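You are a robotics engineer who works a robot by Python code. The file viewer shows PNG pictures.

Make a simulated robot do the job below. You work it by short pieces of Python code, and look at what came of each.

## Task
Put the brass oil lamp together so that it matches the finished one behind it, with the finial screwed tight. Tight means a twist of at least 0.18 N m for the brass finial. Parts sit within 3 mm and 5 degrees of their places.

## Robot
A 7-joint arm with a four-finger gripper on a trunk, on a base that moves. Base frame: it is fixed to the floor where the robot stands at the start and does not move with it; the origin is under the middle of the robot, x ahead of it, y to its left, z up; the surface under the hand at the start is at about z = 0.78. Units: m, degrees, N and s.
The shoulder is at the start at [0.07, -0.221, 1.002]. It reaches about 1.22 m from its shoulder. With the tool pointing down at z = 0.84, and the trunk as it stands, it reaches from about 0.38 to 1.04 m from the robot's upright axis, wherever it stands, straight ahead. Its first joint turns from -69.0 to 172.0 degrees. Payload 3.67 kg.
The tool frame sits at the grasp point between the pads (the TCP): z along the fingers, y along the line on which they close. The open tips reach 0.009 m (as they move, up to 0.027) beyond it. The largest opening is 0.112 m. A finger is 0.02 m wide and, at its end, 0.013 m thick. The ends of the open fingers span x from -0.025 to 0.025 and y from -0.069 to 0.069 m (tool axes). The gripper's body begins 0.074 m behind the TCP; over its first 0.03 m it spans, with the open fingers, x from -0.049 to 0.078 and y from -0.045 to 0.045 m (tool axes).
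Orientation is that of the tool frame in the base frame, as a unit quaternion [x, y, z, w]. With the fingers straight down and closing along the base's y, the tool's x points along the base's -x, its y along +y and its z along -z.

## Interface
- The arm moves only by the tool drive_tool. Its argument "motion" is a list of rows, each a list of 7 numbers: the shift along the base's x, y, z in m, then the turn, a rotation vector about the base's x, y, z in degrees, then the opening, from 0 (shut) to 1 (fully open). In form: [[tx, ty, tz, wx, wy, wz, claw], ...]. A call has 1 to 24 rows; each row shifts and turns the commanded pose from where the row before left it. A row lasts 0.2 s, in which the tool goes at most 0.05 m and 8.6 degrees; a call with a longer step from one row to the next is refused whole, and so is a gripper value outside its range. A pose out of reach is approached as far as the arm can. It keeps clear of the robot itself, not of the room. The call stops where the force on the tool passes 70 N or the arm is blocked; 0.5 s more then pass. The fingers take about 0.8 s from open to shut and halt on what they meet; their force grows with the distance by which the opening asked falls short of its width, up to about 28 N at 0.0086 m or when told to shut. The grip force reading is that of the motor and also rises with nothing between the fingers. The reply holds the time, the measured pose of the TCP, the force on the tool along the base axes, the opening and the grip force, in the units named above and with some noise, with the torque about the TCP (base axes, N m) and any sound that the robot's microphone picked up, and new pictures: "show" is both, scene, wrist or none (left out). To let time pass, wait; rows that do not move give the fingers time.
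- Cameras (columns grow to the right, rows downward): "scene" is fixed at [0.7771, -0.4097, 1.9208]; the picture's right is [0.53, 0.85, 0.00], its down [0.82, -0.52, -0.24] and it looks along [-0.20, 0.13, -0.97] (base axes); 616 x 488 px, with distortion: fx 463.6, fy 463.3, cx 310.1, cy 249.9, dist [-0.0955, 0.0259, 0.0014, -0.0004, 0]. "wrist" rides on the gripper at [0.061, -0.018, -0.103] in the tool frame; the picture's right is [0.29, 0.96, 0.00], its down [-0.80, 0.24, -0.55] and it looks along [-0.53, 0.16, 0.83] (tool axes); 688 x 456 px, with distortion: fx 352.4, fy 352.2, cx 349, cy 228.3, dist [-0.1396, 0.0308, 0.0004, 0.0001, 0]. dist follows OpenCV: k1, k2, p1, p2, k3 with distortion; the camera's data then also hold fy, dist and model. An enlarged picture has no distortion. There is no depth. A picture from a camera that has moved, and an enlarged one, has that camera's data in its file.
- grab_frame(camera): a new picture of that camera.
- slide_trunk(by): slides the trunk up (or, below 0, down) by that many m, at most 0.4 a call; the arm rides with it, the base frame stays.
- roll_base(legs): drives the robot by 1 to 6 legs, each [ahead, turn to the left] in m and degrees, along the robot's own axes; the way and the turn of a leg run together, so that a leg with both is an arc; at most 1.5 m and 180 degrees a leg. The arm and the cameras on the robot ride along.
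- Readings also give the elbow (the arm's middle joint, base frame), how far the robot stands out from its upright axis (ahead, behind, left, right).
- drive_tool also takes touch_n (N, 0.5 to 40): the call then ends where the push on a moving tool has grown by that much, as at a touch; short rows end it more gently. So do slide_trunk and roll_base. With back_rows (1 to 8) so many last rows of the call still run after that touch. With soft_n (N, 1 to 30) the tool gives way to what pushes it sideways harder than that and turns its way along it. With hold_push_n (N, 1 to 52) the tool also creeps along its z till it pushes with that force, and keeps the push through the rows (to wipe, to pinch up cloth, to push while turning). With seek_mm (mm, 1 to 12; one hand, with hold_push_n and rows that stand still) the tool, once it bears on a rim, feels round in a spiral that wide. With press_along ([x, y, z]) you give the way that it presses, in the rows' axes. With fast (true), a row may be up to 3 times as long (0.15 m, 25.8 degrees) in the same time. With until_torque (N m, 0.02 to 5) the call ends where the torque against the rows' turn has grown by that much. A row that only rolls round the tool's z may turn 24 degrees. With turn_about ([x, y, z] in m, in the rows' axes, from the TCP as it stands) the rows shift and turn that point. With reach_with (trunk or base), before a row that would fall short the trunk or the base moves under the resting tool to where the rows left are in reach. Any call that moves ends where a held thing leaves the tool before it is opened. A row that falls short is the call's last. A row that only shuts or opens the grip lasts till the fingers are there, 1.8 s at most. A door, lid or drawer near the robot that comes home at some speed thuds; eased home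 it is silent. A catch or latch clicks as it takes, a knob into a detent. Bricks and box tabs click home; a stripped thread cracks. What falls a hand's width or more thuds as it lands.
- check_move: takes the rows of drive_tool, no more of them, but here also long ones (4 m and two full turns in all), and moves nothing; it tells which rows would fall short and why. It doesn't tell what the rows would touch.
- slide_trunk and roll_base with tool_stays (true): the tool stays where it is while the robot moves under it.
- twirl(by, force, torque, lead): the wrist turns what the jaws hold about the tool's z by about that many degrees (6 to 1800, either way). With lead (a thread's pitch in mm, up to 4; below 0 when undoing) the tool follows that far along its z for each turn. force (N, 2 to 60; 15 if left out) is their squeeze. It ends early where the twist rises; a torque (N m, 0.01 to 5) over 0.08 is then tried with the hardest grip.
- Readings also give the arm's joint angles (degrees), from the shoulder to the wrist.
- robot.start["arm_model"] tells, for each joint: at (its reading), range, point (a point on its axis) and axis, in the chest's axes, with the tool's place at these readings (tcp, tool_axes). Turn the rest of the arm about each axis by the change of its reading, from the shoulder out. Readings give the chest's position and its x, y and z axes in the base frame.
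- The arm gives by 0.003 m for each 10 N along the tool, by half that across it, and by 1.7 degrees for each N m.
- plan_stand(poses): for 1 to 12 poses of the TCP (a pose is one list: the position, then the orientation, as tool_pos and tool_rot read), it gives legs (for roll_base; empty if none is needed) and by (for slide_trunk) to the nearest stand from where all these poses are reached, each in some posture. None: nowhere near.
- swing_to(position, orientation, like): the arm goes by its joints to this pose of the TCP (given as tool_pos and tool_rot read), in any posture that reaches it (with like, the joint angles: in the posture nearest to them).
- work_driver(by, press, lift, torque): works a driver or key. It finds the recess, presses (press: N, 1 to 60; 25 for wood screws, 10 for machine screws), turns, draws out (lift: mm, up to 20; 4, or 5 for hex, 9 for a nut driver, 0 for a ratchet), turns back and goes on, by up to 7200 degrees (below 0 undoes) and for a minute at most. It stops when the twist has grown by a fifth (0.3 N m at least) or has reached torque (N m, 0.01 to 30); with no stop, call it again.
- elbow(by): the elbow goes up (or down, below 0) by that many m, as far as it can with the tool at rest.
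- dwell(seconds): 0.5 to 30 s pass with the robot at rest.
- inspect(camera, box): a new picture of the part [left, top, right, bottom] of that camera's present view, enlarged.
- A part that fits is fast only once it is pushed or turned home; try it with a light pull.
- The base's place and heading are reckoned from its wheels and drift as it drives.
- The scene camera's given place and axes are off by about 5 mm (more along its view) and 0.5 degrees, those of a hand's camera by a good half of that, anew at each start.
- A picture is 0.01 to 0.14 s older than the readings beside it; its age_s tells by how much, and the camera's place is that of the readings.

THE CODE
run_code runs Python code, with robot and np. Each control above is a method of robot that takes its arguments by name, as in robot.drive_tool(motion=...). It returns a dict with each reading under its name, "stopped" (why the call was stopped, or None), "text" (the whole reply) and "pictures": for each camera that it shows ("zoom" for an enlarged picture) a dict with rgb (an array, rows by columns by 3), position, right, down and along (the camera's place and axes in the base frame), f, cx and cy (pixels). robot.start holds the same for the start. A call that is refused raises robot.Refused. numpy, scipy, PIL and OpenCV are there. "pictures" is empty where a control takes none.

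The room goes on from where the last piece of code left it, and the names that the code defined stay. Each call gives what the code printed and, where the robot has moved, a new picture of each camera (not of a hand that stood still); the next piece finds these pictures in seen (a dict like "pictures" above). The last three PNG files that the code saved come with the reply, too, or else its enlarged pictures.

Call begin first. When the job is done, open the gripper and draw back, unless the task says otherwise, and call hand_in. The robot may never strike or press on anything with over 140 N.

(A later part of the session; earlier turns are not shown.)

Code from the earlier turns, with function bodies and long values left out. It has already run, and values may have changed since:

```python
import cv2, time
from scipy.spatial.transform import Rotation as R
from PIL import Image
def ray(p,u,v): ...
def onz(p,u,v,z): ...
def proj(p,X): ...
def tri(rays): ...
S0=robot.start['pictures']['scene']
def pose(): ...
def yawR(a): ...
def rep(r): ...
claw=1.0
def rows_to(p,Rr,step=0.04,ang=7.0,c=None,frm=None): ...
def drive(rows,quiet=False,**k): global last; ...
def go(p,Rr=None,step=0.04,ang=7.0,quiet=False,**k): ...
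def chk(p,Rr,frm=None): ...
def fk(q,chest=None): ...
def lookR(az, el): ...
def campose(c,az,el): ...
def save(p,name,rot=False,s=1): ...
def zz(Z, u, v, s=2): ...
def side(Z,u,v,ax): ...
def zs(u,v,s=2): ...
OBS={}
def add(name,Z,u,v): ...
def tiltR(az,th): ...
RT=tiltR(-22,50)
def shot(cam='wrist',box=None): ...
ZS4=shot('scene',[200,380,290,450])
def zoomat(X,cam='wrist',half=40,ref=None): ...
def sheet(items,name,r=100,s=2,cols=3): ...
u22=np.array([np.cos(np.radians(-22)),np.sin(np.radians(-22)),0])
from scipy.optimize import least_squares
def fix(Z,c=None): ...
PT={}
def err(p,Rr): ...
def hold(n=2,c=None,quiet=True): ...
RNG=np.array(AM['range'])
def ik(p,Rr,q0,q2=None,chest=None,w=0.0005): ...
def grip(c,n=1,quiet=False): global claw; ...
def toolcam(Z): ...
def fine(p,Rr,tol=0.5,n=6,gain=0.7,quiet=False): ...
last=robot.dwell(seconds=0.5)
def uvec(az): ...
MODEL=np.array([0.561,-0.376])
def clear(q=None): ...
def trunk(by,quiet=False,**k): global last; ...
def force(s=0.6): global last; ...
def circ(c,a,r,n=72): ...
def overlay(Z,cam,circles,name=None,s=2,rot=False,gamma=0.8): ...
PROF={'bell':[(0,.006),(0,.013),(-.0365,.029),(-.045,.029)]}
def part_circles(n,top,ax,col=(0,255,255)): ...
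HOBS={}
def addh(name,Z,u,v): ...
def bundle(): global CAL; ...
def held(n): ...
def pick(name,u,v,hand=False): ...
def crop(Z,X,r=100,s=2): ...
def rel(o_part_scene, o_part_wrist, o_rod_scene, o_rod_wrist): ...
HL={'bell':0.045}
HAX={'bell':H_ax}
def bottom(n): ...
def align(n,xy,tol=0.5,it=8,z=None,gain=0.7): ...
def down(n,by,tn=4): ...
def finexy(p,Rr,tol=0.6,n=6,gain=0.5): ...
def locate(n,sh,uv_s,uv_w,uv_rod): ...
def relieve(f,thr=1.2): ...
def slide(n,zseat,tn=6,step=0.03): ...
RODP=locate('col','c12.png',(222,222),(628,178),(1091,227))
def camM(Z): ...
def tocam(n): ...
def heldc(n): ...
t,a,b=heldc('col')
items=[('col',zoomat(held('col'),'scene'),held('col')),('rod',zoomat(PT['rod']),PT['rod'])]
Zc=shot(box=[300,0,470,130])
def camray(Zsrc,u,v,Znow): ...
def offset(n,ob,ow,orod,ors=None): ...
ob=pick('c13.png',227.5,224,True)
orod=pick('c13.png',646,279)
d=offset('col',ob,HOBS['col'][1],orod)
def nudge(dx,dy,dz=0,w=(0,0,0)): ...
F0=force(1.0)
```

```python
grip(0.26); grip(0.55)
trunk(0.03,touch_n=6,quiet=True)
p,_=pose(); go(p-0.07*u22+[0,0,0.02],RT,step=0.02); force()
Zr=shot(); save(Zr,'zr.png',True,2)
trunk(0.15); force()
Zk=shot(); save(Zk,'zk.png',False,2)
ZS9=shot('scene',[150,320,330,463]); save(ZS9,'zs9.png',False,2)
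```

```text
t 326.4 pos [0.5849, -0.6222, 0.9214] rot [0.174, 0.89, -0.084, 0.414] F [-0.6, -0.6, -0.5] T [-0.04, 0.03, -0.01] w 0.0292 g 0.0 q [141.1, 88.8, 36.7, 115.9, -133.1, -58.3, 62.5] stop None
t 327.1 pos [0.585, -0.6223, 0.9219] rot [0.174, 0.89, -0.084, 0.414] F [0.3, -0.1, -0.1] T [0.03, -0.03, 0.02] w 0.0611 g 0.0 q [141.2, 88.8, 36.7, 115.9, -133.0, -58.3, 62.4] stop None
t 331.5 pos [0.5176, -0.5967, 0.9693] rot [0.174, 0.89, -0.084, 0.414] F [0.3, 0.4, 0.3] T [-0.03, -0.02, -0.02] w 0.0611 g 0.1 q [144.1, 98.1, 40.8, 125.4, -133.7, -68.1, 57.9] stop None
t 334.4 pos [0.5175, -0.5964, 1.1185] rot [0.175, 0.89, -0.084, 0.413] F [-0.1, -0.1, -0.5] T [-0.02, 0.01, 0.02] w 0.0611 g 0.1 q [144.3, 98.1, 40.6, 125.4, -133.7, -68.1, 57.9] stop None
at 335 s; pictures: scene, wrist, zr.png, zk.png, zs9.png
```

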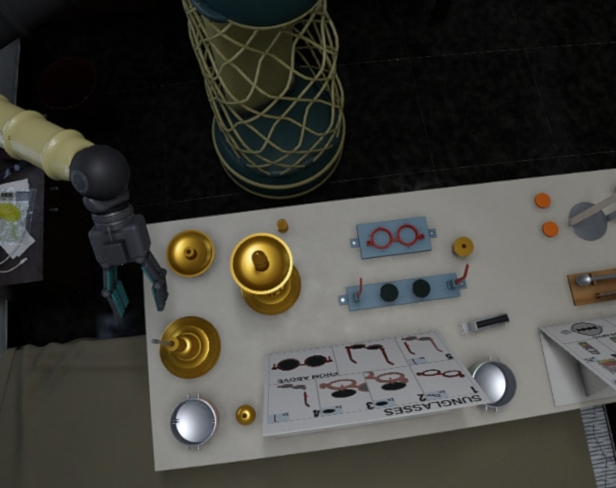

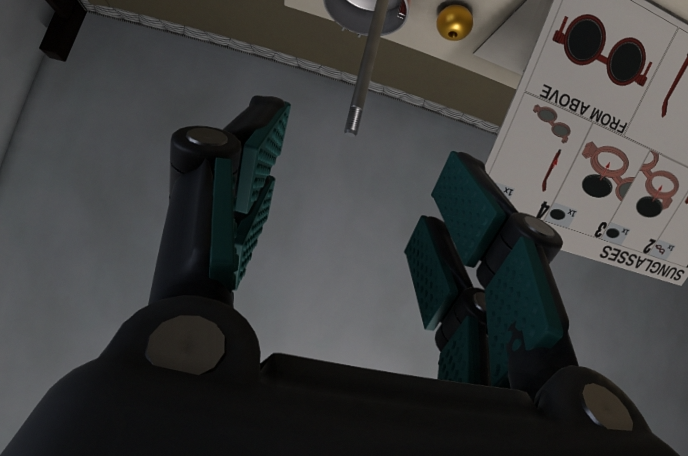

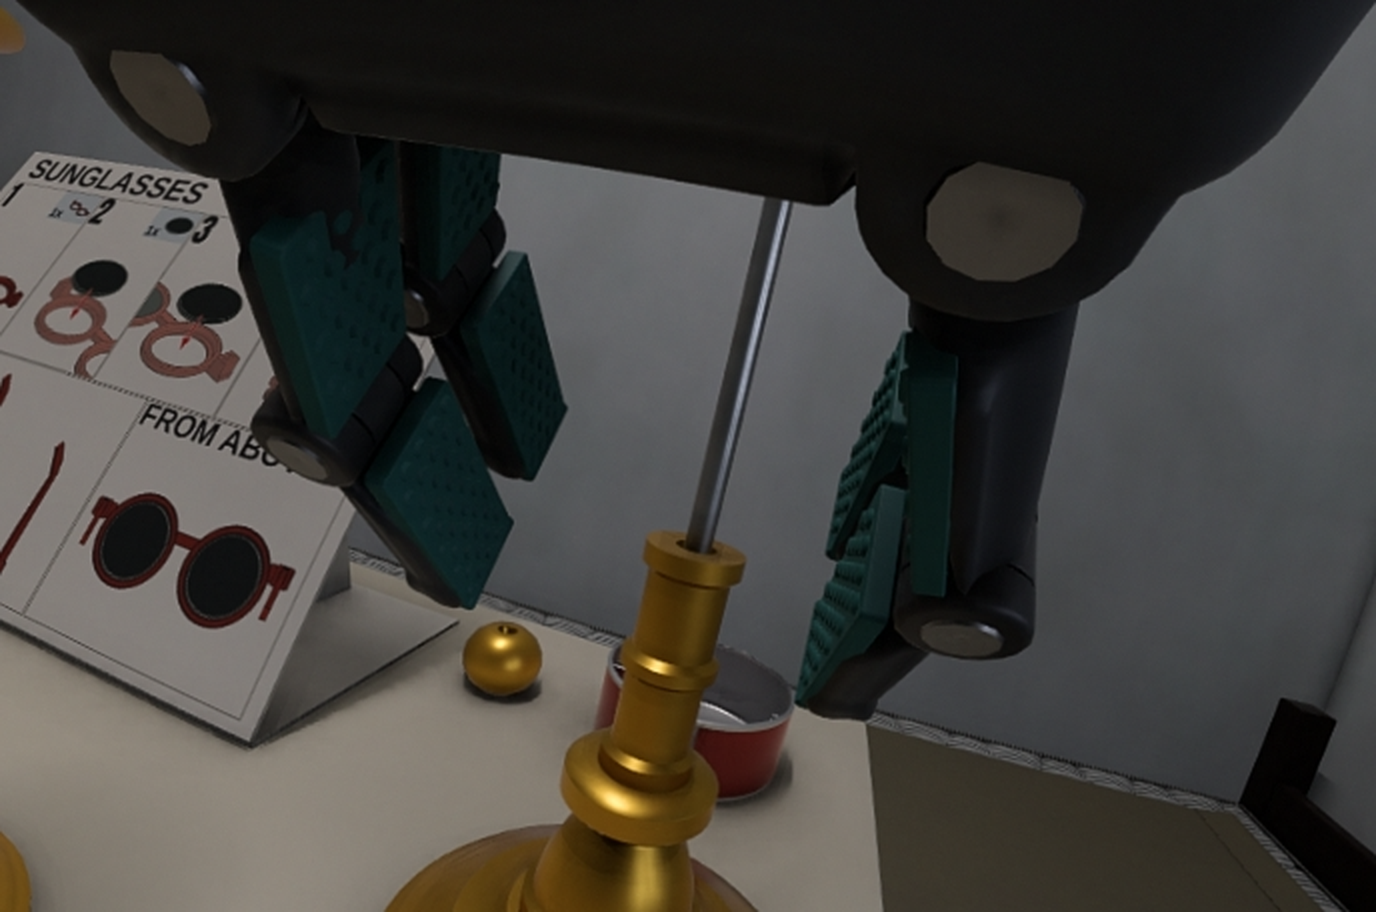

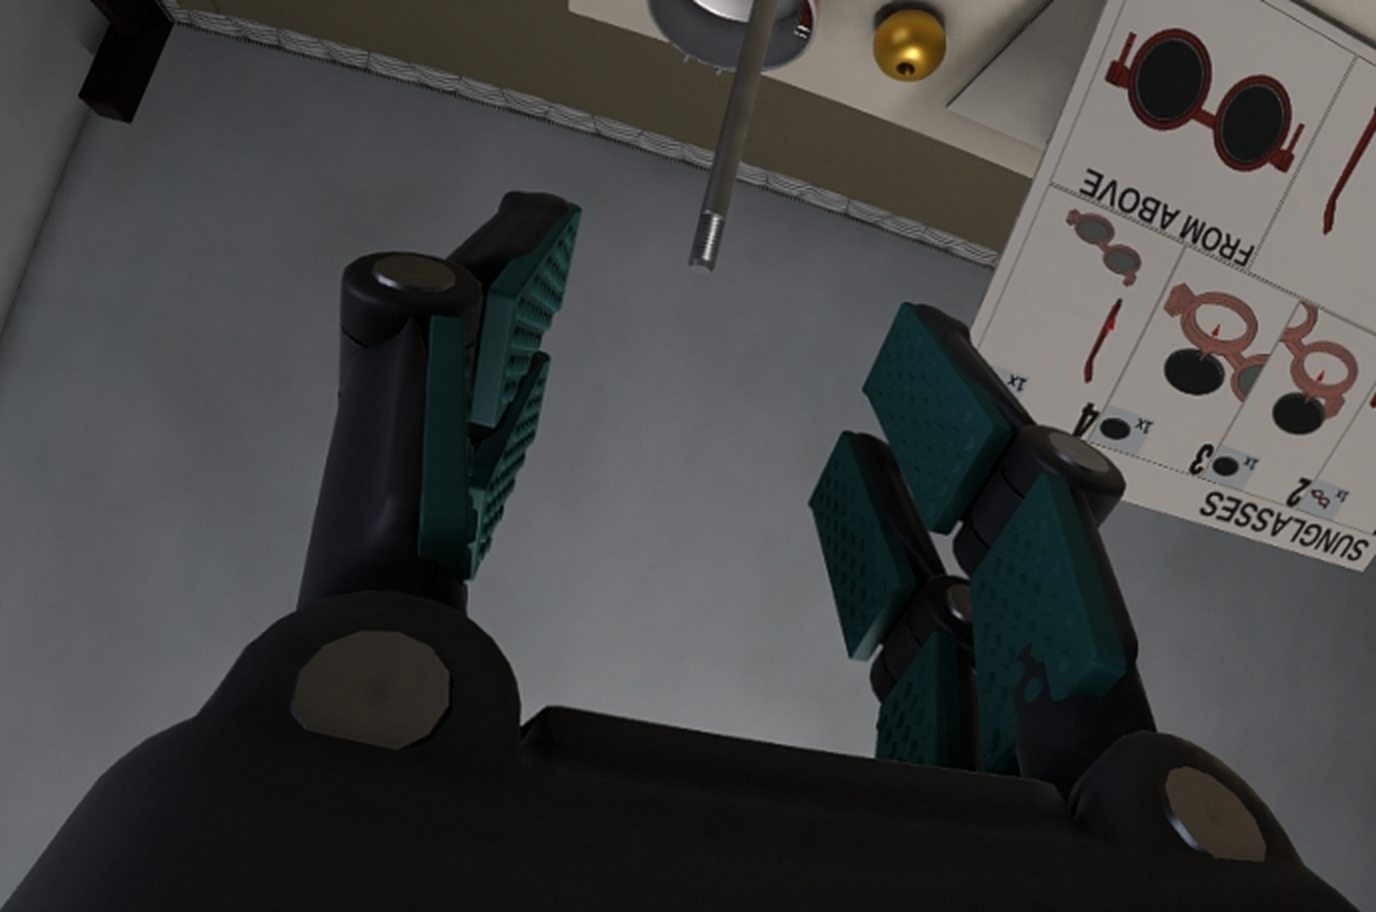

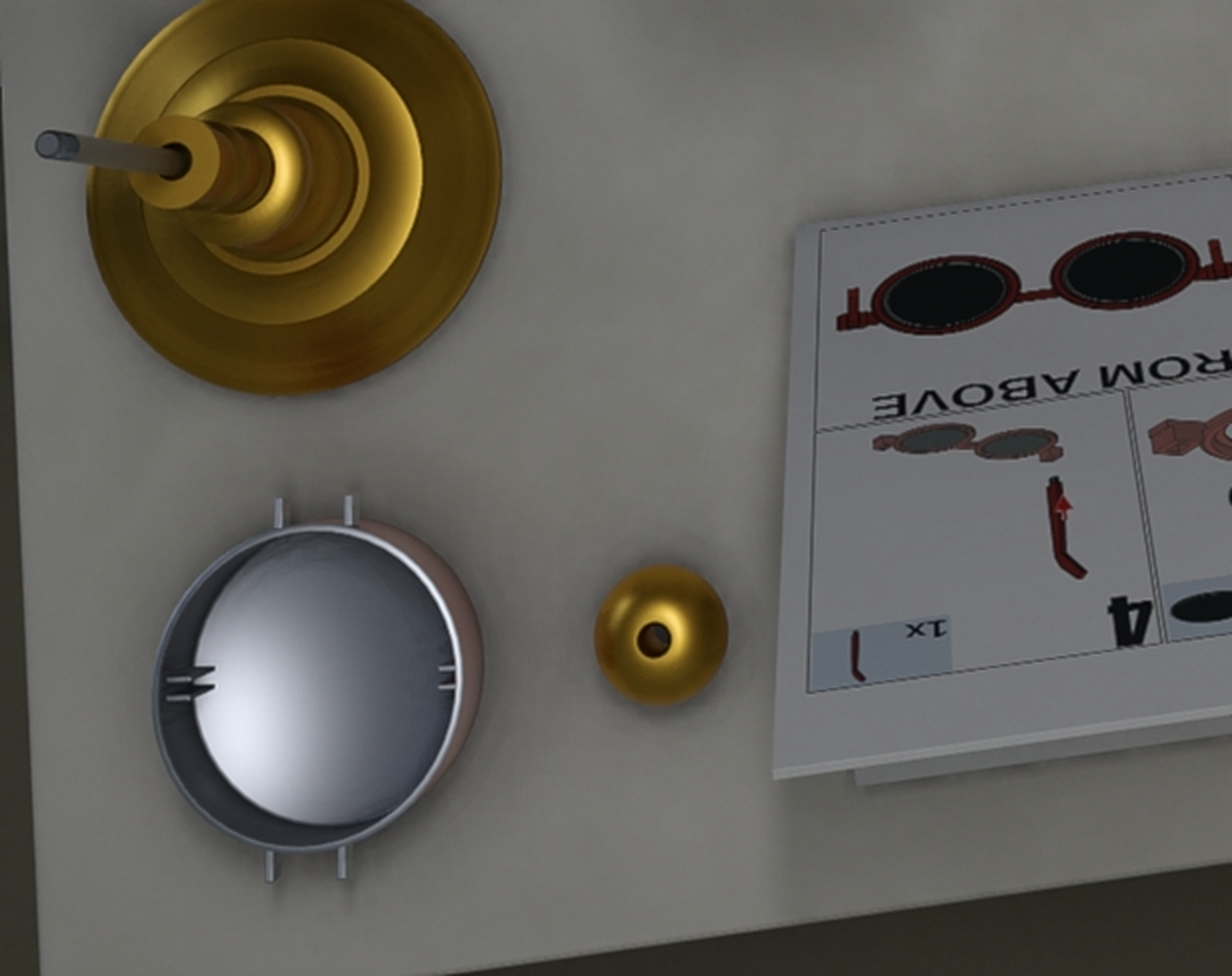

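```python
FS=fix(ZS9)
c1=onz(FS,*zs(797,224),0.782); c2=onz(fix(Zk),*zs(947,105),0.782); c1b=onz(fix(Zr),*zz(Zr,251,745),0.78); c2b=onz(fix(Zr),*zz(Zr,458,623),0.782)
print(c1,c1b,c2,c2b); dd=c2-c1; print(np.degrees(np.arctan2(dd[1],dd[0])))
for z in (1.0,1.03,1.05,1.08): print(z,onz(FS,*zs(774,772),z))
print('far top corner',tri([ray(fix(Zk),*zs(1364,570)),ray(fix(S0),483,403)]))
print('pot',onz(FS,*zs(307,688),0.825),onz(FS,*zs(460,670),0.825))
BL=PT['ball']; ut=dd/np.linalg.norm(dd); vt=np.array([-ut[1],ut[0],0])
for n,X in dict(c1=c1,c2=c2,pot=onz(FS,*zs(307,688),0.825),rod=PT['rod'],model=np.r_[MODEL,0]).items(): print(n,(X-BL)@ut,(X-BL)@vt)
```

```text
[ 0.6974 -0.4768  0.782 ] [ 0.7035 -0.4782  0.78  ] [ 0.8724 -0.5549  0.782 ] [ 0.8701 -0.5564  0.782 ]
-24.048842979308066
1.0 [ 0.8388 -0.5437  1.    ]
1.03 [ 0.8366 -0.5391  1.03  ]
1.05 [ 0.8351 -0.5361  1.05  ]
1.08 [ 0.8329 -0.5315  1.08  ]
far top corner (array([ 0.9957, -0.1645,  1.0471]), [0.0039, 0.0039])
pot [ 0.7469 -0.6917  0.825 ] [ 0.7687 -0.6448  0.825 ]
c1 -0.13307780640528571 0.05967474956172533
c2 0.058547665796512265 0.059674749561725325
pot -0.00029311868172517906 -0.11633870644806918
rod -0.1710370279143801 -0.1205262843364261
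model -0.2987266326805743 0.09613983536469317
at 335 s; pictures: none, as the robot has not moved
```

```python
from scipy.spatial import cKDTree
def boxpts(x,y,z,s=0.008):
    g=np.stack(np.meshgrid(*[np.linspace(a,b,max(2,int((b-a)/s)+1)) for a,b in (x,y,z)]),-1).reshape(-1,3); return g
def handpts(w):
    return np.vstack([boxpts((-.025,.025),(w/2,w/2+.013),(-.015,.026)),boxpts((-.025,.025),(-w/2-.013,-w/2),(-.015,.026)),
      boxpts((-.025,.025),(w/2,w/2+.02),(-.05,-.012)),boxpts((-.025,.025),(-w/2-.02,-w/2),(-.05,-.012)),
      boxpts((-.03,.03),(-.045,.045),(-.165,-.06),.012),boxpts((-.049,-.03),(-.02,.02),(-.125,-.074),.012),boxpts((.03,.085),(-.045,.01),(-.135,-.08),.012)])
def lathe(ax,prof,s=0.006):
    out=[]
    for (z0,r0),(z1,r1) in zip(prof[:-1],prof[1:]):
        for t in np.linspace(0,1,max(2,int(np.hypot(z1-z0,r1-r0)/s)+1)):
            out.append(circ([ax[0],ax[1],z0+t*(z1-z0)],[0,0,1],r0+t*(r1-r0)+1e-6,36))
    return np.vstack(out)
ctop=np.array([0.8351,-0.5361,1.05])
card=np.vstack([c1+a*(ctop-c1)+b*vt for a in np.linspace(0,1,70) for b in np.linspace(0,.41,60)]+[c1+a*(c2-c1)+b*vt for a in np.linspace(0,1,40) for b in (0,.01,.02)])
LP=[(.78,.075),(.807,.033),(.85,.02),(.86,.024),(.87,.015),(.938,.015)]
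OB={'card':card,'pot':lathe([0.7469,-0.6917],[(.78,.054),(.828,.054),(.828,.064)]),
    'lamp':lathe(PT['rod'],LP+[(.938,.004),(1.058,.004)]),
    'model':lathe(MODEL,LP+[(.957,.024),(.975,.014),(1.013,.025),(1.034,.062),(1.036,.012),(1.085,.014),(1.114,0)])}
TR={k:cKDTree(v) for k,v in OB.items()}
def clearances(q,p,Rr,w,chest=None):
    pts,t,M=fk(q,chest); H=p+Rr.apply(handpts(w))
    fa=np.linspace(pts[3],pts[5],25); fr=np.linspace(.055,.043,25); nk=np.linspace(pts[5],p+Rr.apply([0,0,-.165]),5); ua=np.linspace(pts[1],pts[3],15)
    out={}
    for k,T in TR.items():
        out[k]=(round(T.query(H)[0].min(),3),round(min((T.query(fa)[0]-fr).min(),(T.query(nk)[0]-.043).min(),(T.query(ua)[0]-.06).min()),3))
    return out
def ikel(p,Rr,q0,chest,elz):
    def f(q):
        pts,t,M=fk(q,chest)
        return np.r_[(t-p)*100,(R.from_matrix(M)*Rr.inv()).as_rotvec()*30,0.0003*(q-q0),(q[1]-elz)*0.01]
    s=least_squares(f,np.clip(q0,RNG[:,0]+9,RNG[:,1]-9),bounds=(RNG[:,0]+8,RNG[:,1]-8),max_nfev=40)
    return s.x,np.linalg.norm(s.fun[:6])
BC=np.array([BL[0],BL[1],0.7975])
res=[]; t0=time.time()
for az in (-24,-12,0):
  for th in (25,38,48):
    Rr=tiltR(az,th); p=BC-Rr.apply([0.015,0,0.017])
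    for cz in (1.0,1.12):
      for q2 in (25,45):
        ch=np.array([-0.1316,0,cz]); q,e=ikel(p,Rr,np.array([115,q2,0,70,-60,-30,40.]),ch,q2)
        c=clearances(q,p,Rr,0.062,ch)
        print(az,th,cz,np.round(q).astype(int),round(e,2),{k:(float(a),float(b)) for k,(a,b) in c.items()})
print(time.time()-t0)
```

```text
-24 25 1.0 [130  25  -5  74 -24 -29  17] 0.0 {'card': (0.016, 0.025), 'pot': (0.002, 0.114), 'lamp': (0.072, 0.059), 'model': (0.157, 0.059)}
-24 25 1.0 [125  45  27  74 -71 -46  41] 0.0 {'card': (0.016, 0.025), 'pot': (0.002, 0.114), 'lamp': (0.072, 0.019), 'model': (0.157, 0.08)}
-24 25 1.12 [121  25  -4  73 -22 -21  17] 0.0 {'card': (0.016, 0.025), 'pot': (0.002, 0.114), 'lamp': (0.072, 0.064), 'model': (0.157, 0.071)}
-24 25 1.12 [115  45  29  73 -76 -38  46] 0.0 {'card': (0.016, 0.025), 'pot': (0.002, 0.114), 'lamp': (0.072, 0.025), 'model': (0.157, 0.087)}
-24 38 1.0 [133  25  -6  83 -54 -12  47] 0.0 {'card': (0.016, 0.038), 'pot': (0.002, 0.109), 'lamp': (0.053, 0.063), 'model': (0.134, 0.035)}
-24 38 1.0 [130  45  20  83 -92 -33  63] 0.0 {'card': (0.016, 0.038), 'pot': (0.002, 0.109), 'lamp': (0.053, 0.036), 'model': (0.134, 0.059)}
-24 38 1.12 [123  25  -6  82 -90  -6  84] 0.0 {'card': (0.016, 0.038), 'pot': (0.002, 0.109), 'lamp': (0.053, 0.064), 'model': (0.134, 0.043)}
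-24 38 1.12 [ 119   45   22   82 -105  -28   75] 0.0 {'card': (0.016, 0.038), 'pot': (0.002, 0.109), 'lamp': (0.053, 0.035), 'model': (0.134, 0.062)}
-24 48 1.0 [ 134   25   -7   89 -132  -12  124] 0.0 {'card': (0.016, 0.046), 'pot': (0.005, 0.105), 'lamp': (0.035, 0.065), 'model': (0.111, 0.019)}
-24 48 1.0 [ 132   45   16   89 -119  -30   89] 0.0 {'card': (0.016, 0.046), 'pot': (0.005, 0.105), 'lamp': (0.035, 0.05), 'model': (0.111, 0.048)}
-24 48 1.12 [123  25  -6  87  18  16 -23] 0.0 {'card': (0.016, 0.046), 'pot': (0.005, 0.105), 'lamp': (0.035, 0.065), 'model': (0.111, 0.021)}
-24 48 1.12 [ 120   45   19   87 -135  -28  105] 0.0 {'card': (0.016, 0.046), 'pot': (0.005, 0.105), 'lamp': (0.035, 0.048), 'model': (0.111, 0.047)}
-12 25 1.0 [130  25  -7  73 -10 -29  -7] 0.0 {'card': (0.018, 0.037), 'pot': (0.002, 0.109), 'lamp': (0.06, 0.044), 'model': (0.166, 0.068)}
-12 25 1.0 [127  45  24  73 -63 -42  24] 0.0 {'card': (0.018, 0.037), 'pot': (0.002, 0.109), 'lamp': (0.06, 0.007), 'model': (0.166, 0.092)}
-12 25 1.12 [121  25  -6  72  -3 -21 -12] 0.0 {'card': (0.018, 0.037), 'pot': (0.002, 0.109), 'lamp': (0.06, 0.05), 'model': (0.166, 0.08)}
-12 25 1.12 [117  45  26  72 -66 -34  27] 0.0 {'card': (0.018, 0.037), 'pot': (0.002, 0.109), 'lamp': (0.06, 0.013), 'model': (0.166, 0.098)}
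-12 38 1.0 [133  26  -9  83  -4  -9 -13] 0.0 {'card': (0.017, 0.054), 'pot': (0.002, 0.099), 'lamp': (0.036, 0.038), 'model': (0.147, 0.054)}
-12 38 1.0 [132  45  16  83 -79 -25  42] 0.0 {'card': (0.017, 0.054), 'pot': (0.002, 0.099), 'lamp': (0.036, 0.015), 'model': (0.147, 0.08)}
-12 38 1.12 [123  28  -5  81   1  -2 -19] 0.0 {'card': (0.017, 0.054), 'pot': (0.002, 0.099), 'lamp': (0.036, 0.036), 'model': (0.147, 0.064)}
-12 38 1.12 [121  45  18  81 -94 -18  56] 0.0 {'card': (0.017, 0.054), 'pot': (0.002, 0.099), 'lamp': (0.036, 0.014), 'model': (0.147, 0.082)}
-12 48 1.0 [ 135   31   -4   88 -156   -5  133] 0.0 {'card': (0.017, 0.064), 'pot': (0.003, 0.092), 'lamp': (0.028, 0.033), 'model': (0.129, 0.055)}
-12 48 1.0 [ 134   45   12   88 -115  -17   77] 0.0 {'card': (0.017, 0.064), 'pot': (0.003, 0.092), 'lamp': (0.028, 0.023), 'model': (0.129, 0.075)}
-12 48 1.12 [123  25 -10  86 -31  15  17] 0.0 {'card': (0.017, 0.064), 'pot': (0.003, 0.092), 'lamp': (0.028, 0.034), 'model': (0.129, 0.045)}
-12 48 1.12 [ 122   45   15   86 -144  -16  105] 0.0 {'card': (0.017, 0.064), 'pot': (0.003, 0.092), 'lamp': (0.028, 0.022), 'model': (0.129, 0.074)}
0 25 1.0 [130  25  -8  72   4 -31 -30] 0.0 {'card': (0.019, 0.047), 'pot': (0.004, 0.104), 'lamp': (0.063, 0.03), 'model': (0.174, 0.078)}
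0 25 1.0 [127  45  23  72 -52 -40   4] 0.0 {'card': (0.019, 0.047), 'pot': (0.004, 0.104), 'lamp': (0.063, -0.007), 'model': (0.174, 0.105)}
0 25 1.12 [120  25  -8  71  14 -24 -38] 0.0 {'card': (0.019, 0.047), 'pot': (0.004, 0.104), 'lamp': (0.063, 0.037), 'model': (0.174, 0.09)}
0 25 1.12 [117  45  24  71 -54 -32   5] 0.0 {'card': (0.019, 0.047), 'pot': (0.004, 0.104), 'lamp': (0.063, 0.0), 'model': (0.174, 0.111)}
0 38 1.0 [134  29  -7  81  19 -15 -48] 0.02 {'card': (0.019, 0.068), 'pot': (0.002, 0.091), 'lamp': (0.036, 0.01), 'model': (0.165, 0.079)}
0 38 1.0 [132  45  13  81 -54 -20   8] 0.0 {'card': (0.019, 0.068), 'pot': (0.002, 0.091), 'lamp': (0.036, -0.008), 'model': (0.165, 0.102)}
0 38 1.12 [123  28  -8  79  59 -12 -86] 0.02 {'card': (0.019, 0.068), 'pot': (0.002, 0.091), 'lamp': (0.036, 0.013), 'model': (0.165, 0.083)}
0 38 1.12 [121  45  15  79 -60 -12  13] 0.0 {'card': (0.019, 0.068), 'pot': (0.002, 0.091), 'lamp': (0.036, -0.008), 'model': (0.165, 0.104)}
0 48 1.0 [ 135   33   -6   86   80   -7 -113] 0.04 {'card': (0.019, 0.082), 'pot': (0.001, 0.08), 'lamp': (0.024, -0.0), 'model': (0.153, 0.084)}
0 48 1.0 [135  45   8  86 -76  -6  31] 0.0 {'card': (0.019, 0.082), 'pot': (0.001, 0.08), 'lamp': (0.024, -0.007), 'model': (0.153, 0.103)}
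0 48 1.12 [122  25 -13  84 -67  21  44] 0.0 {'card': (0.019, 0.082), 'pot': (0.001, 0.08), 'lamp': (0.024, 0.006), 'model': (0.153, 0.07)}
0 48 1.12 [123  44   9  84 -18   5 -26] 0.0 {'card': (0.019, 0.082), 'pot': (0.001, 0.08), 'lamp': (0.024, -0.007), 'model': (0.153, 0.101)}
4.508622407913208
at 335 s; pictures: none, as the robot has not moved
```

```python
OB['pot']=np.vstack([lathe([0.7469,-0.6917],[(.78,.054),(.828,.054)])]+[np.array([[0.7469,-0.6917,0.825]])+s*0.066*ut+b*vt for s in(-1,1) for b in(-.014,.014)]); TR['pot']=cKDTree(OB['pot'])
print(last['trunk travel left (down, up)'])
trunk(last['trunk travel left (down, up)'][1]-0.015)
RBL=tiltR(-24,45); pB=BC-RBL.apply([0.016,0,0.016]); print(pB)
p0=pB-0.015*vt; p0[2]=pose()[0][2]
go(p0,RBL); 
p0[2]=1.15; go(p0,RBL); force()
def sweep(dz,w,n=8):
    p,Rr=pose(); q=last['joint angles']; ch=np.array(last['chest position'])
    for d in np.linspace(0,dz,n):
        c=clearances(q,p+[0,0,d],Rr,w,ch+[0,0,d]); print(round(p[2]+d,3),{k:(float(a),float(b)) for k,(a,b) in c.items()})
sweep(0.87-1.15,0.062); print(last['elbow'],last['chest position'])
```

```text
[-0.706, 0.134]
t 336.9 pos [0.5196, -0.5963, 1.2379] rot [0.173, 0.89, -0.083, 0.413] F [0.8, 0.4, -0.1] T [-0.01, 0.02, 0.01] w 0.0611 g 0.2 q [145.0, 98.2, 39.9, 125.4, -133.8, -68.2, 57.9] stop None
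[ 0.7946 -0.5855  0.8201]
t 339.3 pos [0.7924, -0.5983, 1.235] rot [0.191, 0.903, -0.076, 0.377] F [0.6, 0.3, 0.6] T [-0.01, 0.0, 0.03] w 0.0611 g 0.1 q [125.5, 57.5, 39.2, 87.0, -112.6, -44.0, 66.1] stop None
t 341.0 pos [0.7835, -0.5994, 1.153] rot [0.193, 0.903, -0.081, 0.375] F [-0.1, 0.1, 0.4] T [-0.02, 0.02, -0.03] w 0.0611 g 0.1 q [118.9, 57.8, 39.0, 87.6, -121.0, -40.7, 74.4] stop None
1.153 {'card': (0.078, 0.228), 'pot': (0.289, 0.41), 'lamp': (0.117, 0.196), 'model': (0.184, 0.219)}
1.113 {'card': (0.048, 0.196), 'pot': (0.249, 0.372), 'lamp': (0.089, 0.162), 'model': (0.158, 0.194)}
1.073 {'card': (0.035, 0.168), 'pot': (0.209, 0.333), 'lamp': (0.07, 0.13), 'model': (0.133, 0.171)}
1.033 {'card': (0.031, 0.144), 'pot': (0.169, 0.295), 'lamp': (0.057, 0.101), 'model': (0.116, 0.145)}
0.993 {'card': (0.027, 0.125), 'pot': (0.129, 0.257), 'lamp': (0.056, 0.08), 'model': (0.111, 0.121)}
0.953 {'card': (0.027, 0.108), 'pot': (0.089, 0.22), 'lamp': (0.056, 0.058), 'model': (0.11, 0.097)}
0.913 {'card': (0.027, 0.092), 'pot': (0.049, 0.183), 'lamp': (0.046, 0.035), 'model': (0.112, 0.08)}
0.873 {'card': (0.03, 0.076), 'pot': (0.009, 0.149), 'lamp': (0.045, 0.024), 'model': (0.127, 0.071)}
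[0.2119, -0.6482, 1.4982] [-0.1308, -0.0005, 1.3801]
at 342 s; pictures: scene, wrist
```

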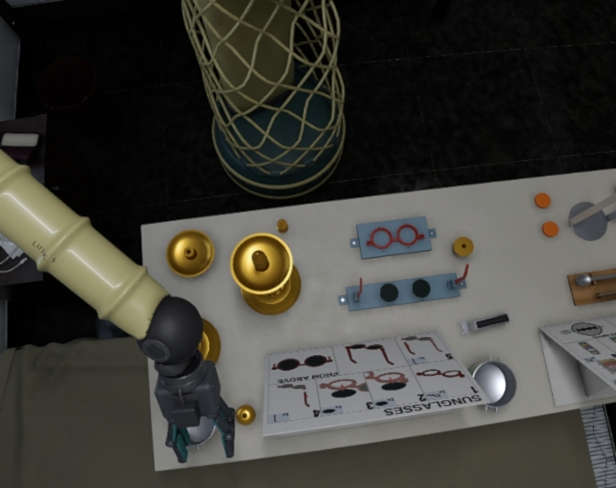

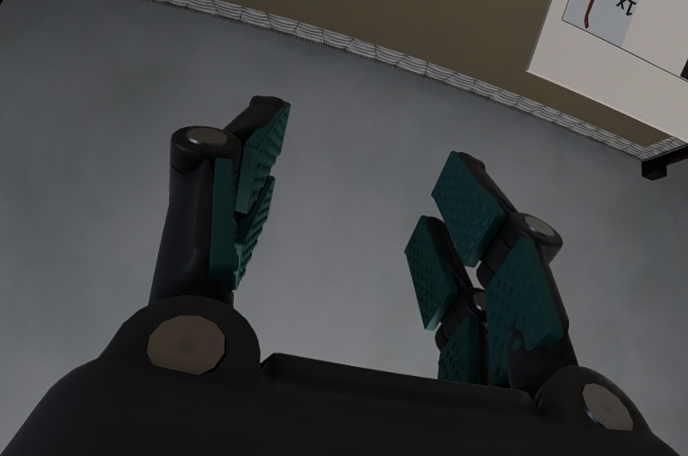

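```python
print(tri([ray(fix(seen['wrist']|{'kind':'wrist'}),527,70),ray(FS,*zs(774,772))]))
last=robot.elbow(by=0.09); rep(last); print(last['elbow'])
sweep(0.82-1.15,0.062,9)
```

```text
(array([ 0.8359, -0.5378,  1.0437]), [0.0008, 0.0008])
t 343.1 pos [0.7829, -0.6016, 1.1523] rot [0.194, 0.903, -0.081, 0.374] F [-0.1, -1.0, 0.5] T [0.01, -0.02, -0.03] w 0.0611 g 0.2 q [129.7, 44.6, 14.1, 87.7, -116.7, -26.8, 87.8] stop None
[0.2498, -0.5782, 1.5883]
1.152 {'card': (0.079, 0.228), 'pot': (0.288, 0.409), 'lamp': (0.116, 0.195), 'model': (0.185, 0.219)}
1.111 {'card': (0.049, 0.196), 'pot': (0.247, 0.369), 'lamp': (0.087, 0.159), 'model': (0.158, 0.194)}
1.07 {'card': (0.037, 0.167), 'pot': (0.206, 0.329), 'lamp': (0.066, 0.126), 'model': (0.133, 0.17)}
1.029 {'card': (0.033, 0.143), 'pot': (0.165, 0.29), 'lamp': (0.054, 0.097), 'model': (0.116, 0.144)}
0.987 {'card': (0.03, 0.124), 'pot': (0.123, 0.251), 'lamp': (0.054, 0.076), 'model': (0.113, 0.119)}
0.946 {'card': (0.029, 0.107), 'pot': (0.082, 0.213), 'lamp': (0.054, 0.062), 'model': (0.11, 0.095)}
0.905 {'card': (0.029, 0.09), 'pot': (0.041, 0.175), 'lamp': (0.043, 0.044), 'model': (0.115, 0.077)}
0.864 {'card': (0.034, 0.074), 'pot': (0.002, 0.14), 'lamp': (0.043, 0.034), 'model': (0.133, 0.066)}
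0.822 {'card': (0.034, 0.06), 'pot': (0.001, 0.107), 'lamp': (0.033, 0.033), 'model': (0.126, 0.063)}
at 343 s; pictures: scene, wrist
```

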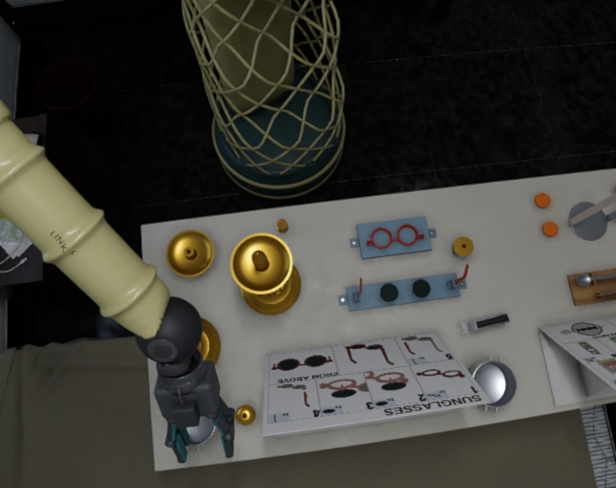

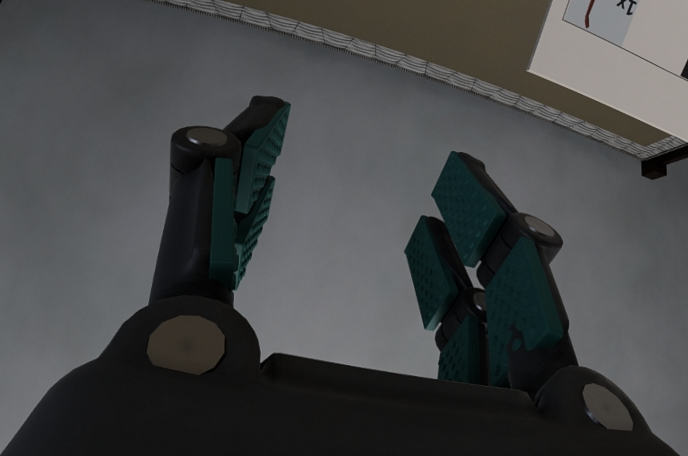

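```python
p0=pB-0.008*vt; p0[2]=pose()[0][2]
go(p0,RBL,step=0.01); force(); sweep(0.88-1.15,0.062,4)
trunk(1.0-pose()[0][2],touch_n=6)
if not last['stopped']: trunk(0.90-pose()[0][2],touch_n=6)
print(force())
items=[('ball',zoomat(BL),BL)]
sheet(items,'c14.png',r=120,cols=1)
Zs=zoomat(BL+[-0.05,0.02,0.08],'scene',half=75); save(Zs,'zs.png',False,2)
```

```text
t 344.0 pos [0.7907, -0.5925, 1.1524] rot [0.19, 0.904, -0.079, 0.374] F [0.5, -0.4, 0.3] T [0.0, 0.03, 0.02] w 0.0611 g 0.1 q [128.9, 43.6, 14.5, 87.0, -115.7, -26.5, 87.4] stop None
1.152 {'card': (0.073, 0.223), 'pot': (0.288, 0.41), 'lamp': (0.122, 0.2), 'model': (0.183, 0.217)}
1.062 {'card': (0.025, 0.156), 'pot': (0.199, 0.324), 'lamp': (0.074, 0.128), 'model': (0.126, 0.164)}
0.972 {'card': (0.018, 0.11), 'pot': (0.109, 0.239), 'lamp': (0.065, 0.081), 'model': (0.112, 0.107)}
0.882 {'card': (0.021, 0.072), 'pot': (0.022, 0.158), 'lamp': (0.054, 0.045), 'model': (0.123, 0.065)}
t 354.6 pos [0.7919, -0.5919, 0.9996] rot [0.19, 0.904, -0.079, 0.374] F [-0.9, 0.3, 0.7] T [-0.01, 0.03, -0.05] w 0.0611 g 0.0 q [128.6, 43.7, 14.7, 86.9, -116.1, -26.5, 87.7] stop None
t 361.6 pos [0.7922, -0.592, 0.9007] rot [0.19, 0.904, -0.079, 0.374] F [-0.4, -0.4, 0.5] T [-0.01, 0.01, -0.05] w 0.0611 g 0.0 q [128.9, 43.5, 14.5, 86.9, -115.6, -26.4, 87.4] stop None
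[ 0.1   0.06 -0.13]
at 362 s; pictures: scene, wrist, c14.png, zs.png
```

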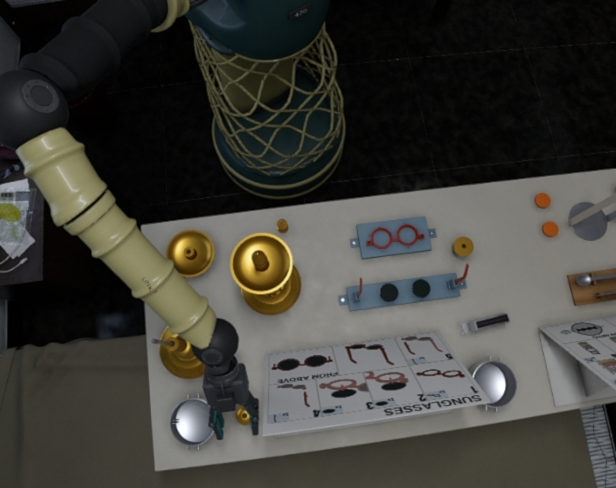

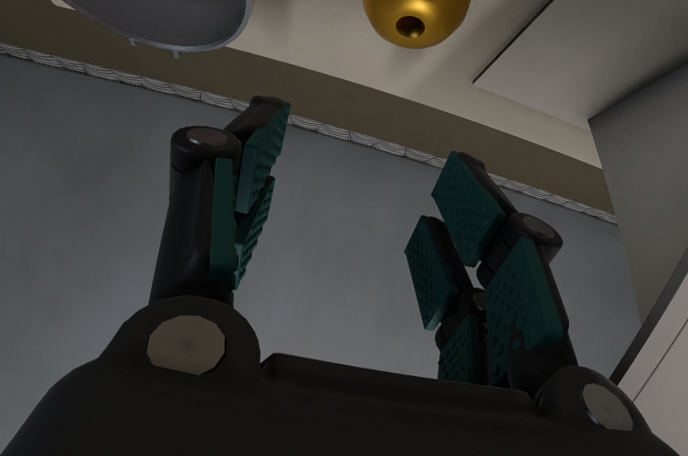

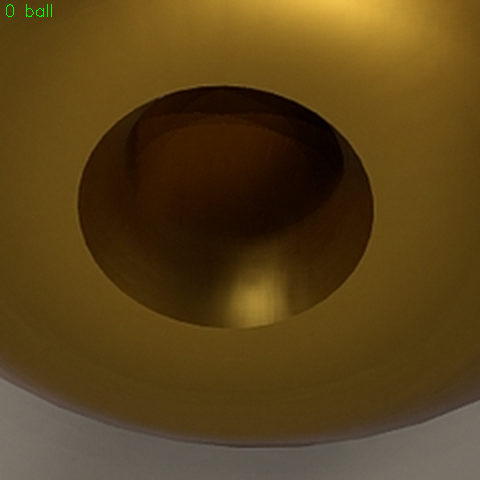

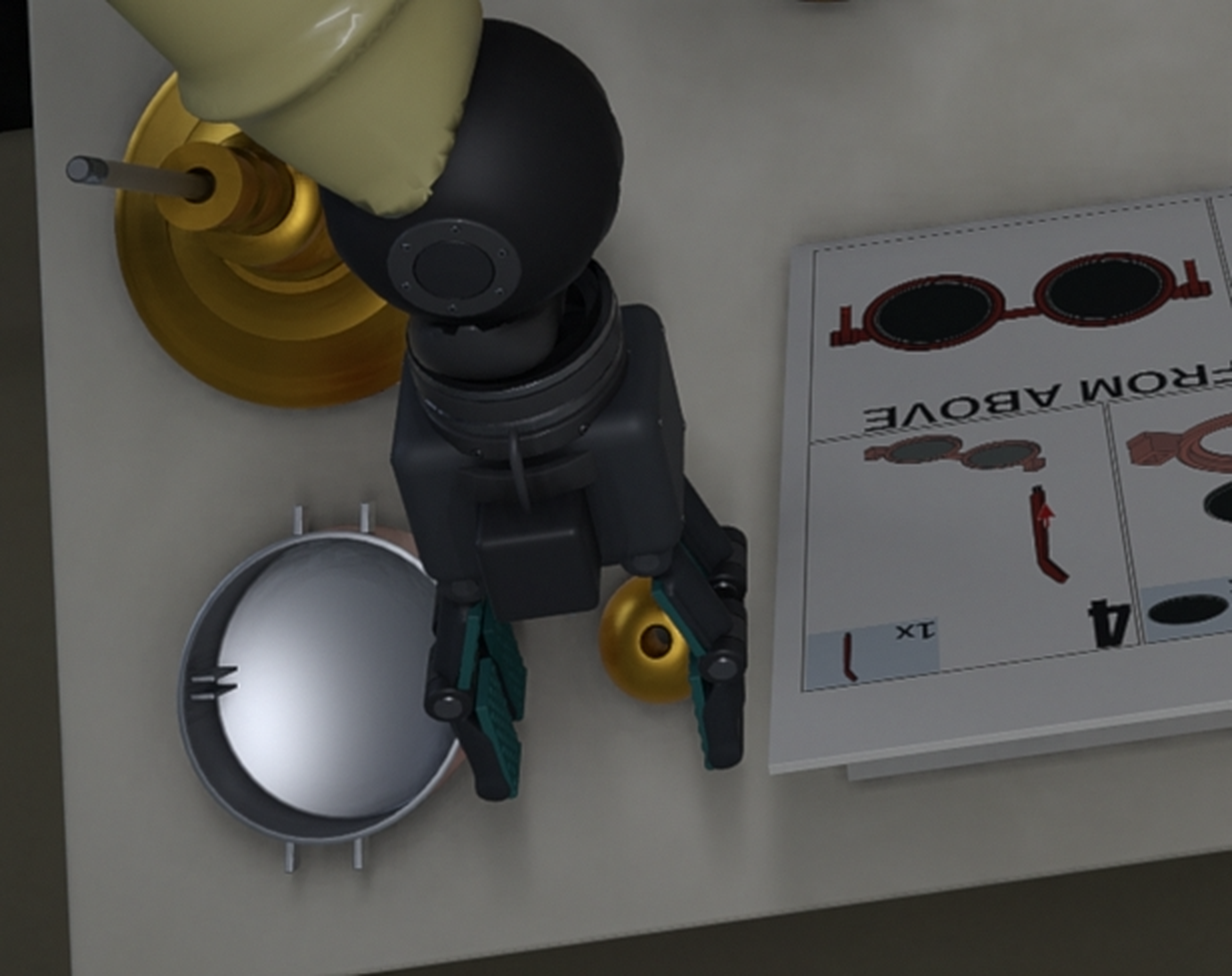

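```python
ow=pick('c14.png',226,207)
X=tri([ray(fix(ow[0]),*ow[1:]),ray(fix(ZS4),*zs(615,492))]); print(X)
BL=0.5*(X[0]+PT['ball']); BC=np.array([BL[0],BL[1],0.7975]); pB=BC-RBL.apply([0.016,0,0.016]); print(pB)
p0=pB.copy(); p0[2]=pose()[0][2]
go(p0,RBL,step=0.005); force(); sweep(0.82-0.9,0.062,3)
trunk(0.85-pose()[0][2],touch_n=4); force()
ow2=zoomat(BL); 
if not last['stopped']: trunk(0.8215-pose()[0][2],touch_n=3)
print(force(),pose()[0])
Gb0=shot(box=[260,40,490,240])
PROF['ball']=[(0,.006),(-.0185,.0236)]
overlay(Gb0,fix(Gb0),part_circles('ball',BL,np.array([0,0,1.])),'o2.png',rot=True)
```

```text
(array([ 0.7946, -0.586 ,  0.8148]), [0.0003, 0.0003])
[ 0.7946 -0.5858  0.8201]
t 363.0 pos [0.7953, -0.5846, 0.9014] rot [0.194, 0.903, -0.081, 0.375] F [-0.3, -0.3, 0.4] T [0.0, -0.03, 0.0] w 0.0611 g 0.0 q [128.5, 42.9, 14.9, 86.8, -115.6, -27.1, 88.3] stop None
0.901 {'card': (0.009, 0.074), 'pot': (0.042, 0.177), 'lamp': (0.064, 0.056), 'model': (0.113, 0.065)}
0.861 {'card': (0.014, 0.057), 'pot': (0.02, 0.144), 'lamp': (0.063, 0.048), 'model': (0.132, 0.053)}
0.821 {'card': (0.014, 0.042), 'pot': (0.013, 0.114), 'lamp': (0.042, 0.047), 'model': (0.119, 0.048)}
t 367.5 pos [0.7942, -0.5854, 0.8507] rot [0.194, 0.903, -0.081, 0.375] F [0.7, -0.2, -0.8] T [0.0, -0.01, -0.02] w 0.0611 g 0.1 q [128.3, 43.1, 15.2, 86.8, -115.8, -27.2, 88.3] stop None
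t 370.3 pos [0.7958, -0.5852, 0.8202] rot [0.194, 0.903, -0.081, 0.375] F [0.5, -0.9, -1.3] T [-0.01, 0.01, 0.01] w 0.0611 g 0.1 q [128.2, 43.2, 15.3, 86.7, -115.8, -27.3, 88.2] stop None
[0.06 0.14 0.18] [ 0.7957 -0.5853  0.8203]
at 371 s; pictures: scene, wrist, o2.png
```

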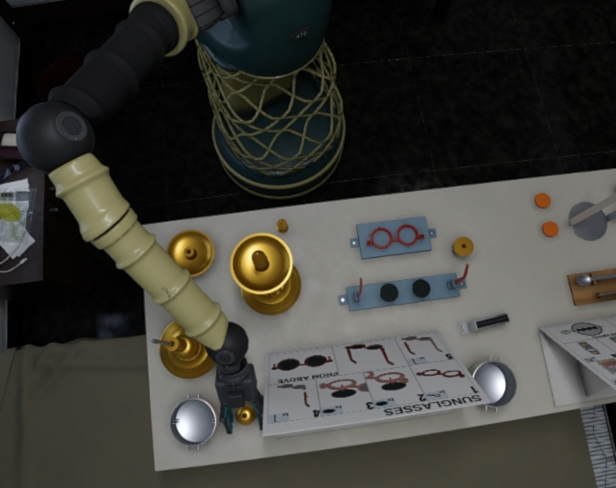

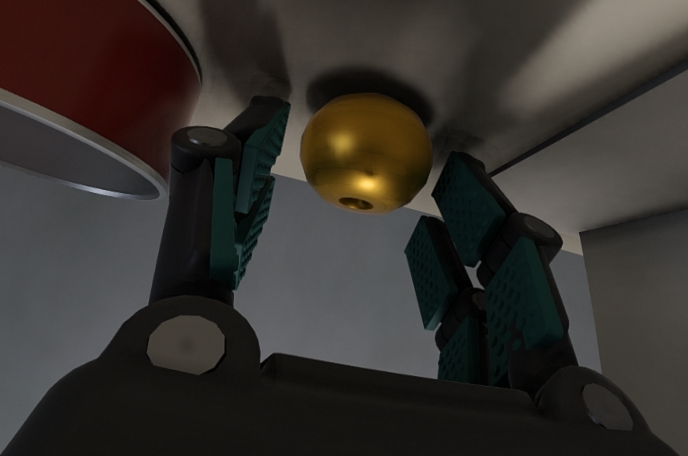

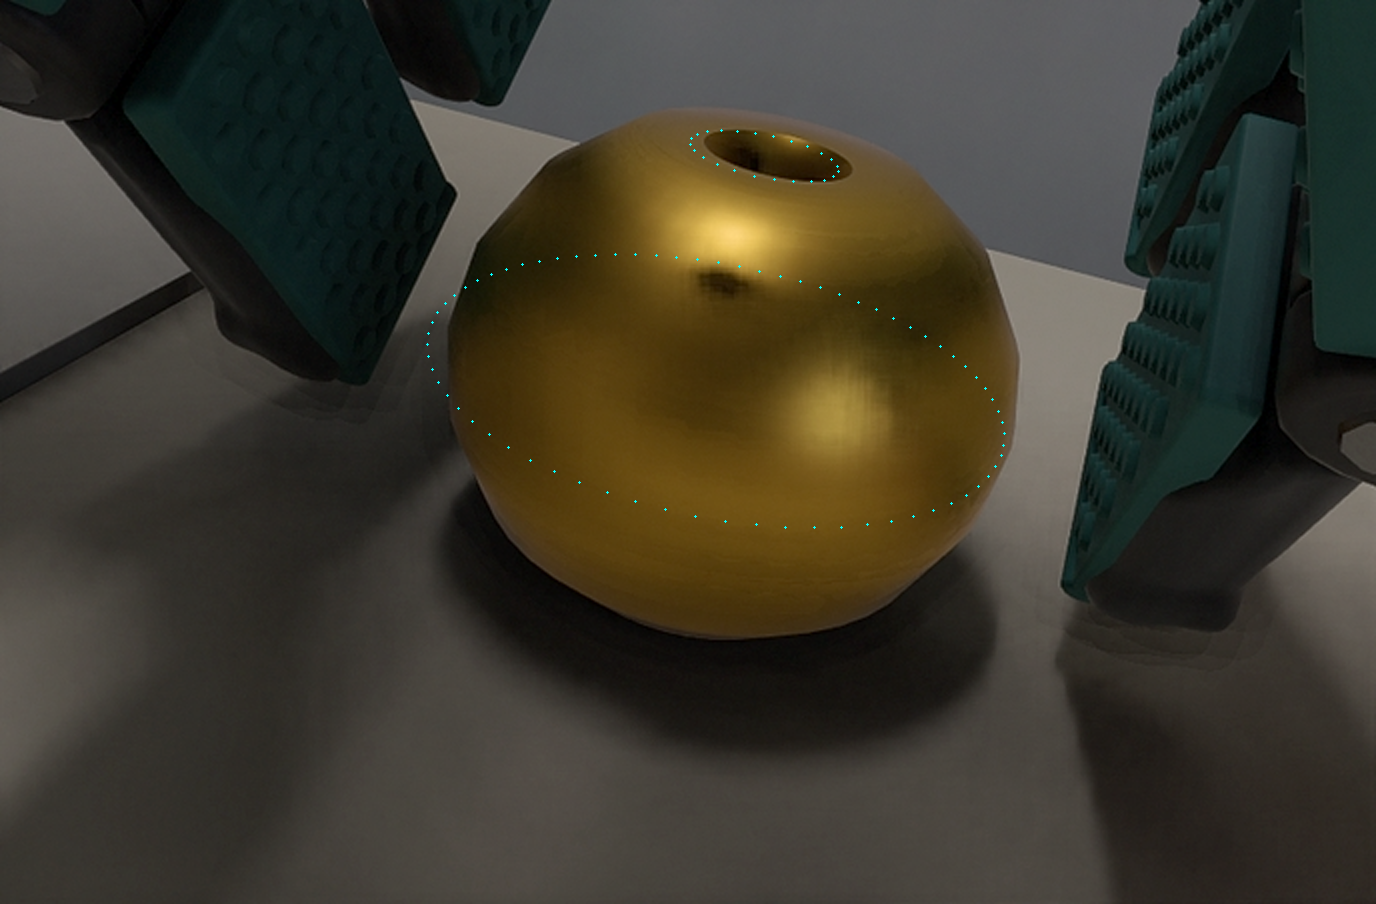

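```python
trunk(-0.0015,touch_n=3,quiet=True)
grip(0.455); grip(0.405); grip(0.30,2); print(force())
G_pose=pose(); Gb1=shot(box=[260,40,490,240])
trunk(0.06,touch_n=12); print(force())
Gb3=shot(box=[260,40,490,240])
HAX['ball']=G_pose[1].inv().apply([0,0,1.]); PT['h_ball']=G_pose[1].inv().apply(BL-G_pose[0]); HL['ball']=0.0365
print(PT['h_ball'],HAX['ball'])
Image.fromarray(np.hstack([g['rgb'][::-1,::-1] for g in (Gb0,Gb3)])).save('o3.png')
overlay(Gb3,toolcam(Gb3),part_circles('ball',PT['h_ball'],HAX['ball']),'o1.png',rot=True)
```

```text
t 372.4 pos [0.7952, -0.5846, 0.8191] rot [0.194, 0.904, -0.08, 0.373] F [-0.2, 0.2, 0.2] T [0.04, -0.01, 0.02] w 0.0511 g 0.0 q [128.6, 43.1, 15.1, 86.8, -115.4, -27.2, 87.9] stop None
t 373.0 pos [0.796, -0.5847, 0.8189] rot [0.193, 0.904, -0.08, 0.373] F [0.7, 1.1, 1.4] T [0.03, -0.06, 0.04] w 0.0461 g 2.3 q [128.6, 43.0, 15.1, 86.7, -115.1, -27.1, 87.7] stop None
t 373.8 pos [0.7937, -0.586, 0.8204] rot [0.193, 0.904, -0.08, 0.373] F [0.6, 0.9, 0.5] T [-0.02, -0.04, 0.01] w 0.0461 g 26.6 q [128.6, 43.1, 15.0, 86.8, -115.1, -27.1, 87.7] stop None
[0.47 0.4  0.2 ]
t 378.6 pos [0.795, -0.5867, 0.8785] rot [0.194, 0.904, -0.08, 0.372] F [0.1, -0.7, -2.2] T [-0.06, 0.0, -0.03] w 0.0457 g 26.4 q [128.7, 43.0, 14.9, 86.9, -114.9, -27.1, 87.6] stop None
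[ 0.08  0.05 -1.94]
[0.0028 0.0007 0.0039] [-0.7053 -0.0007 -0.7089]
at 379 s; pictures: scene, wrist, o3.png, o1.png
```

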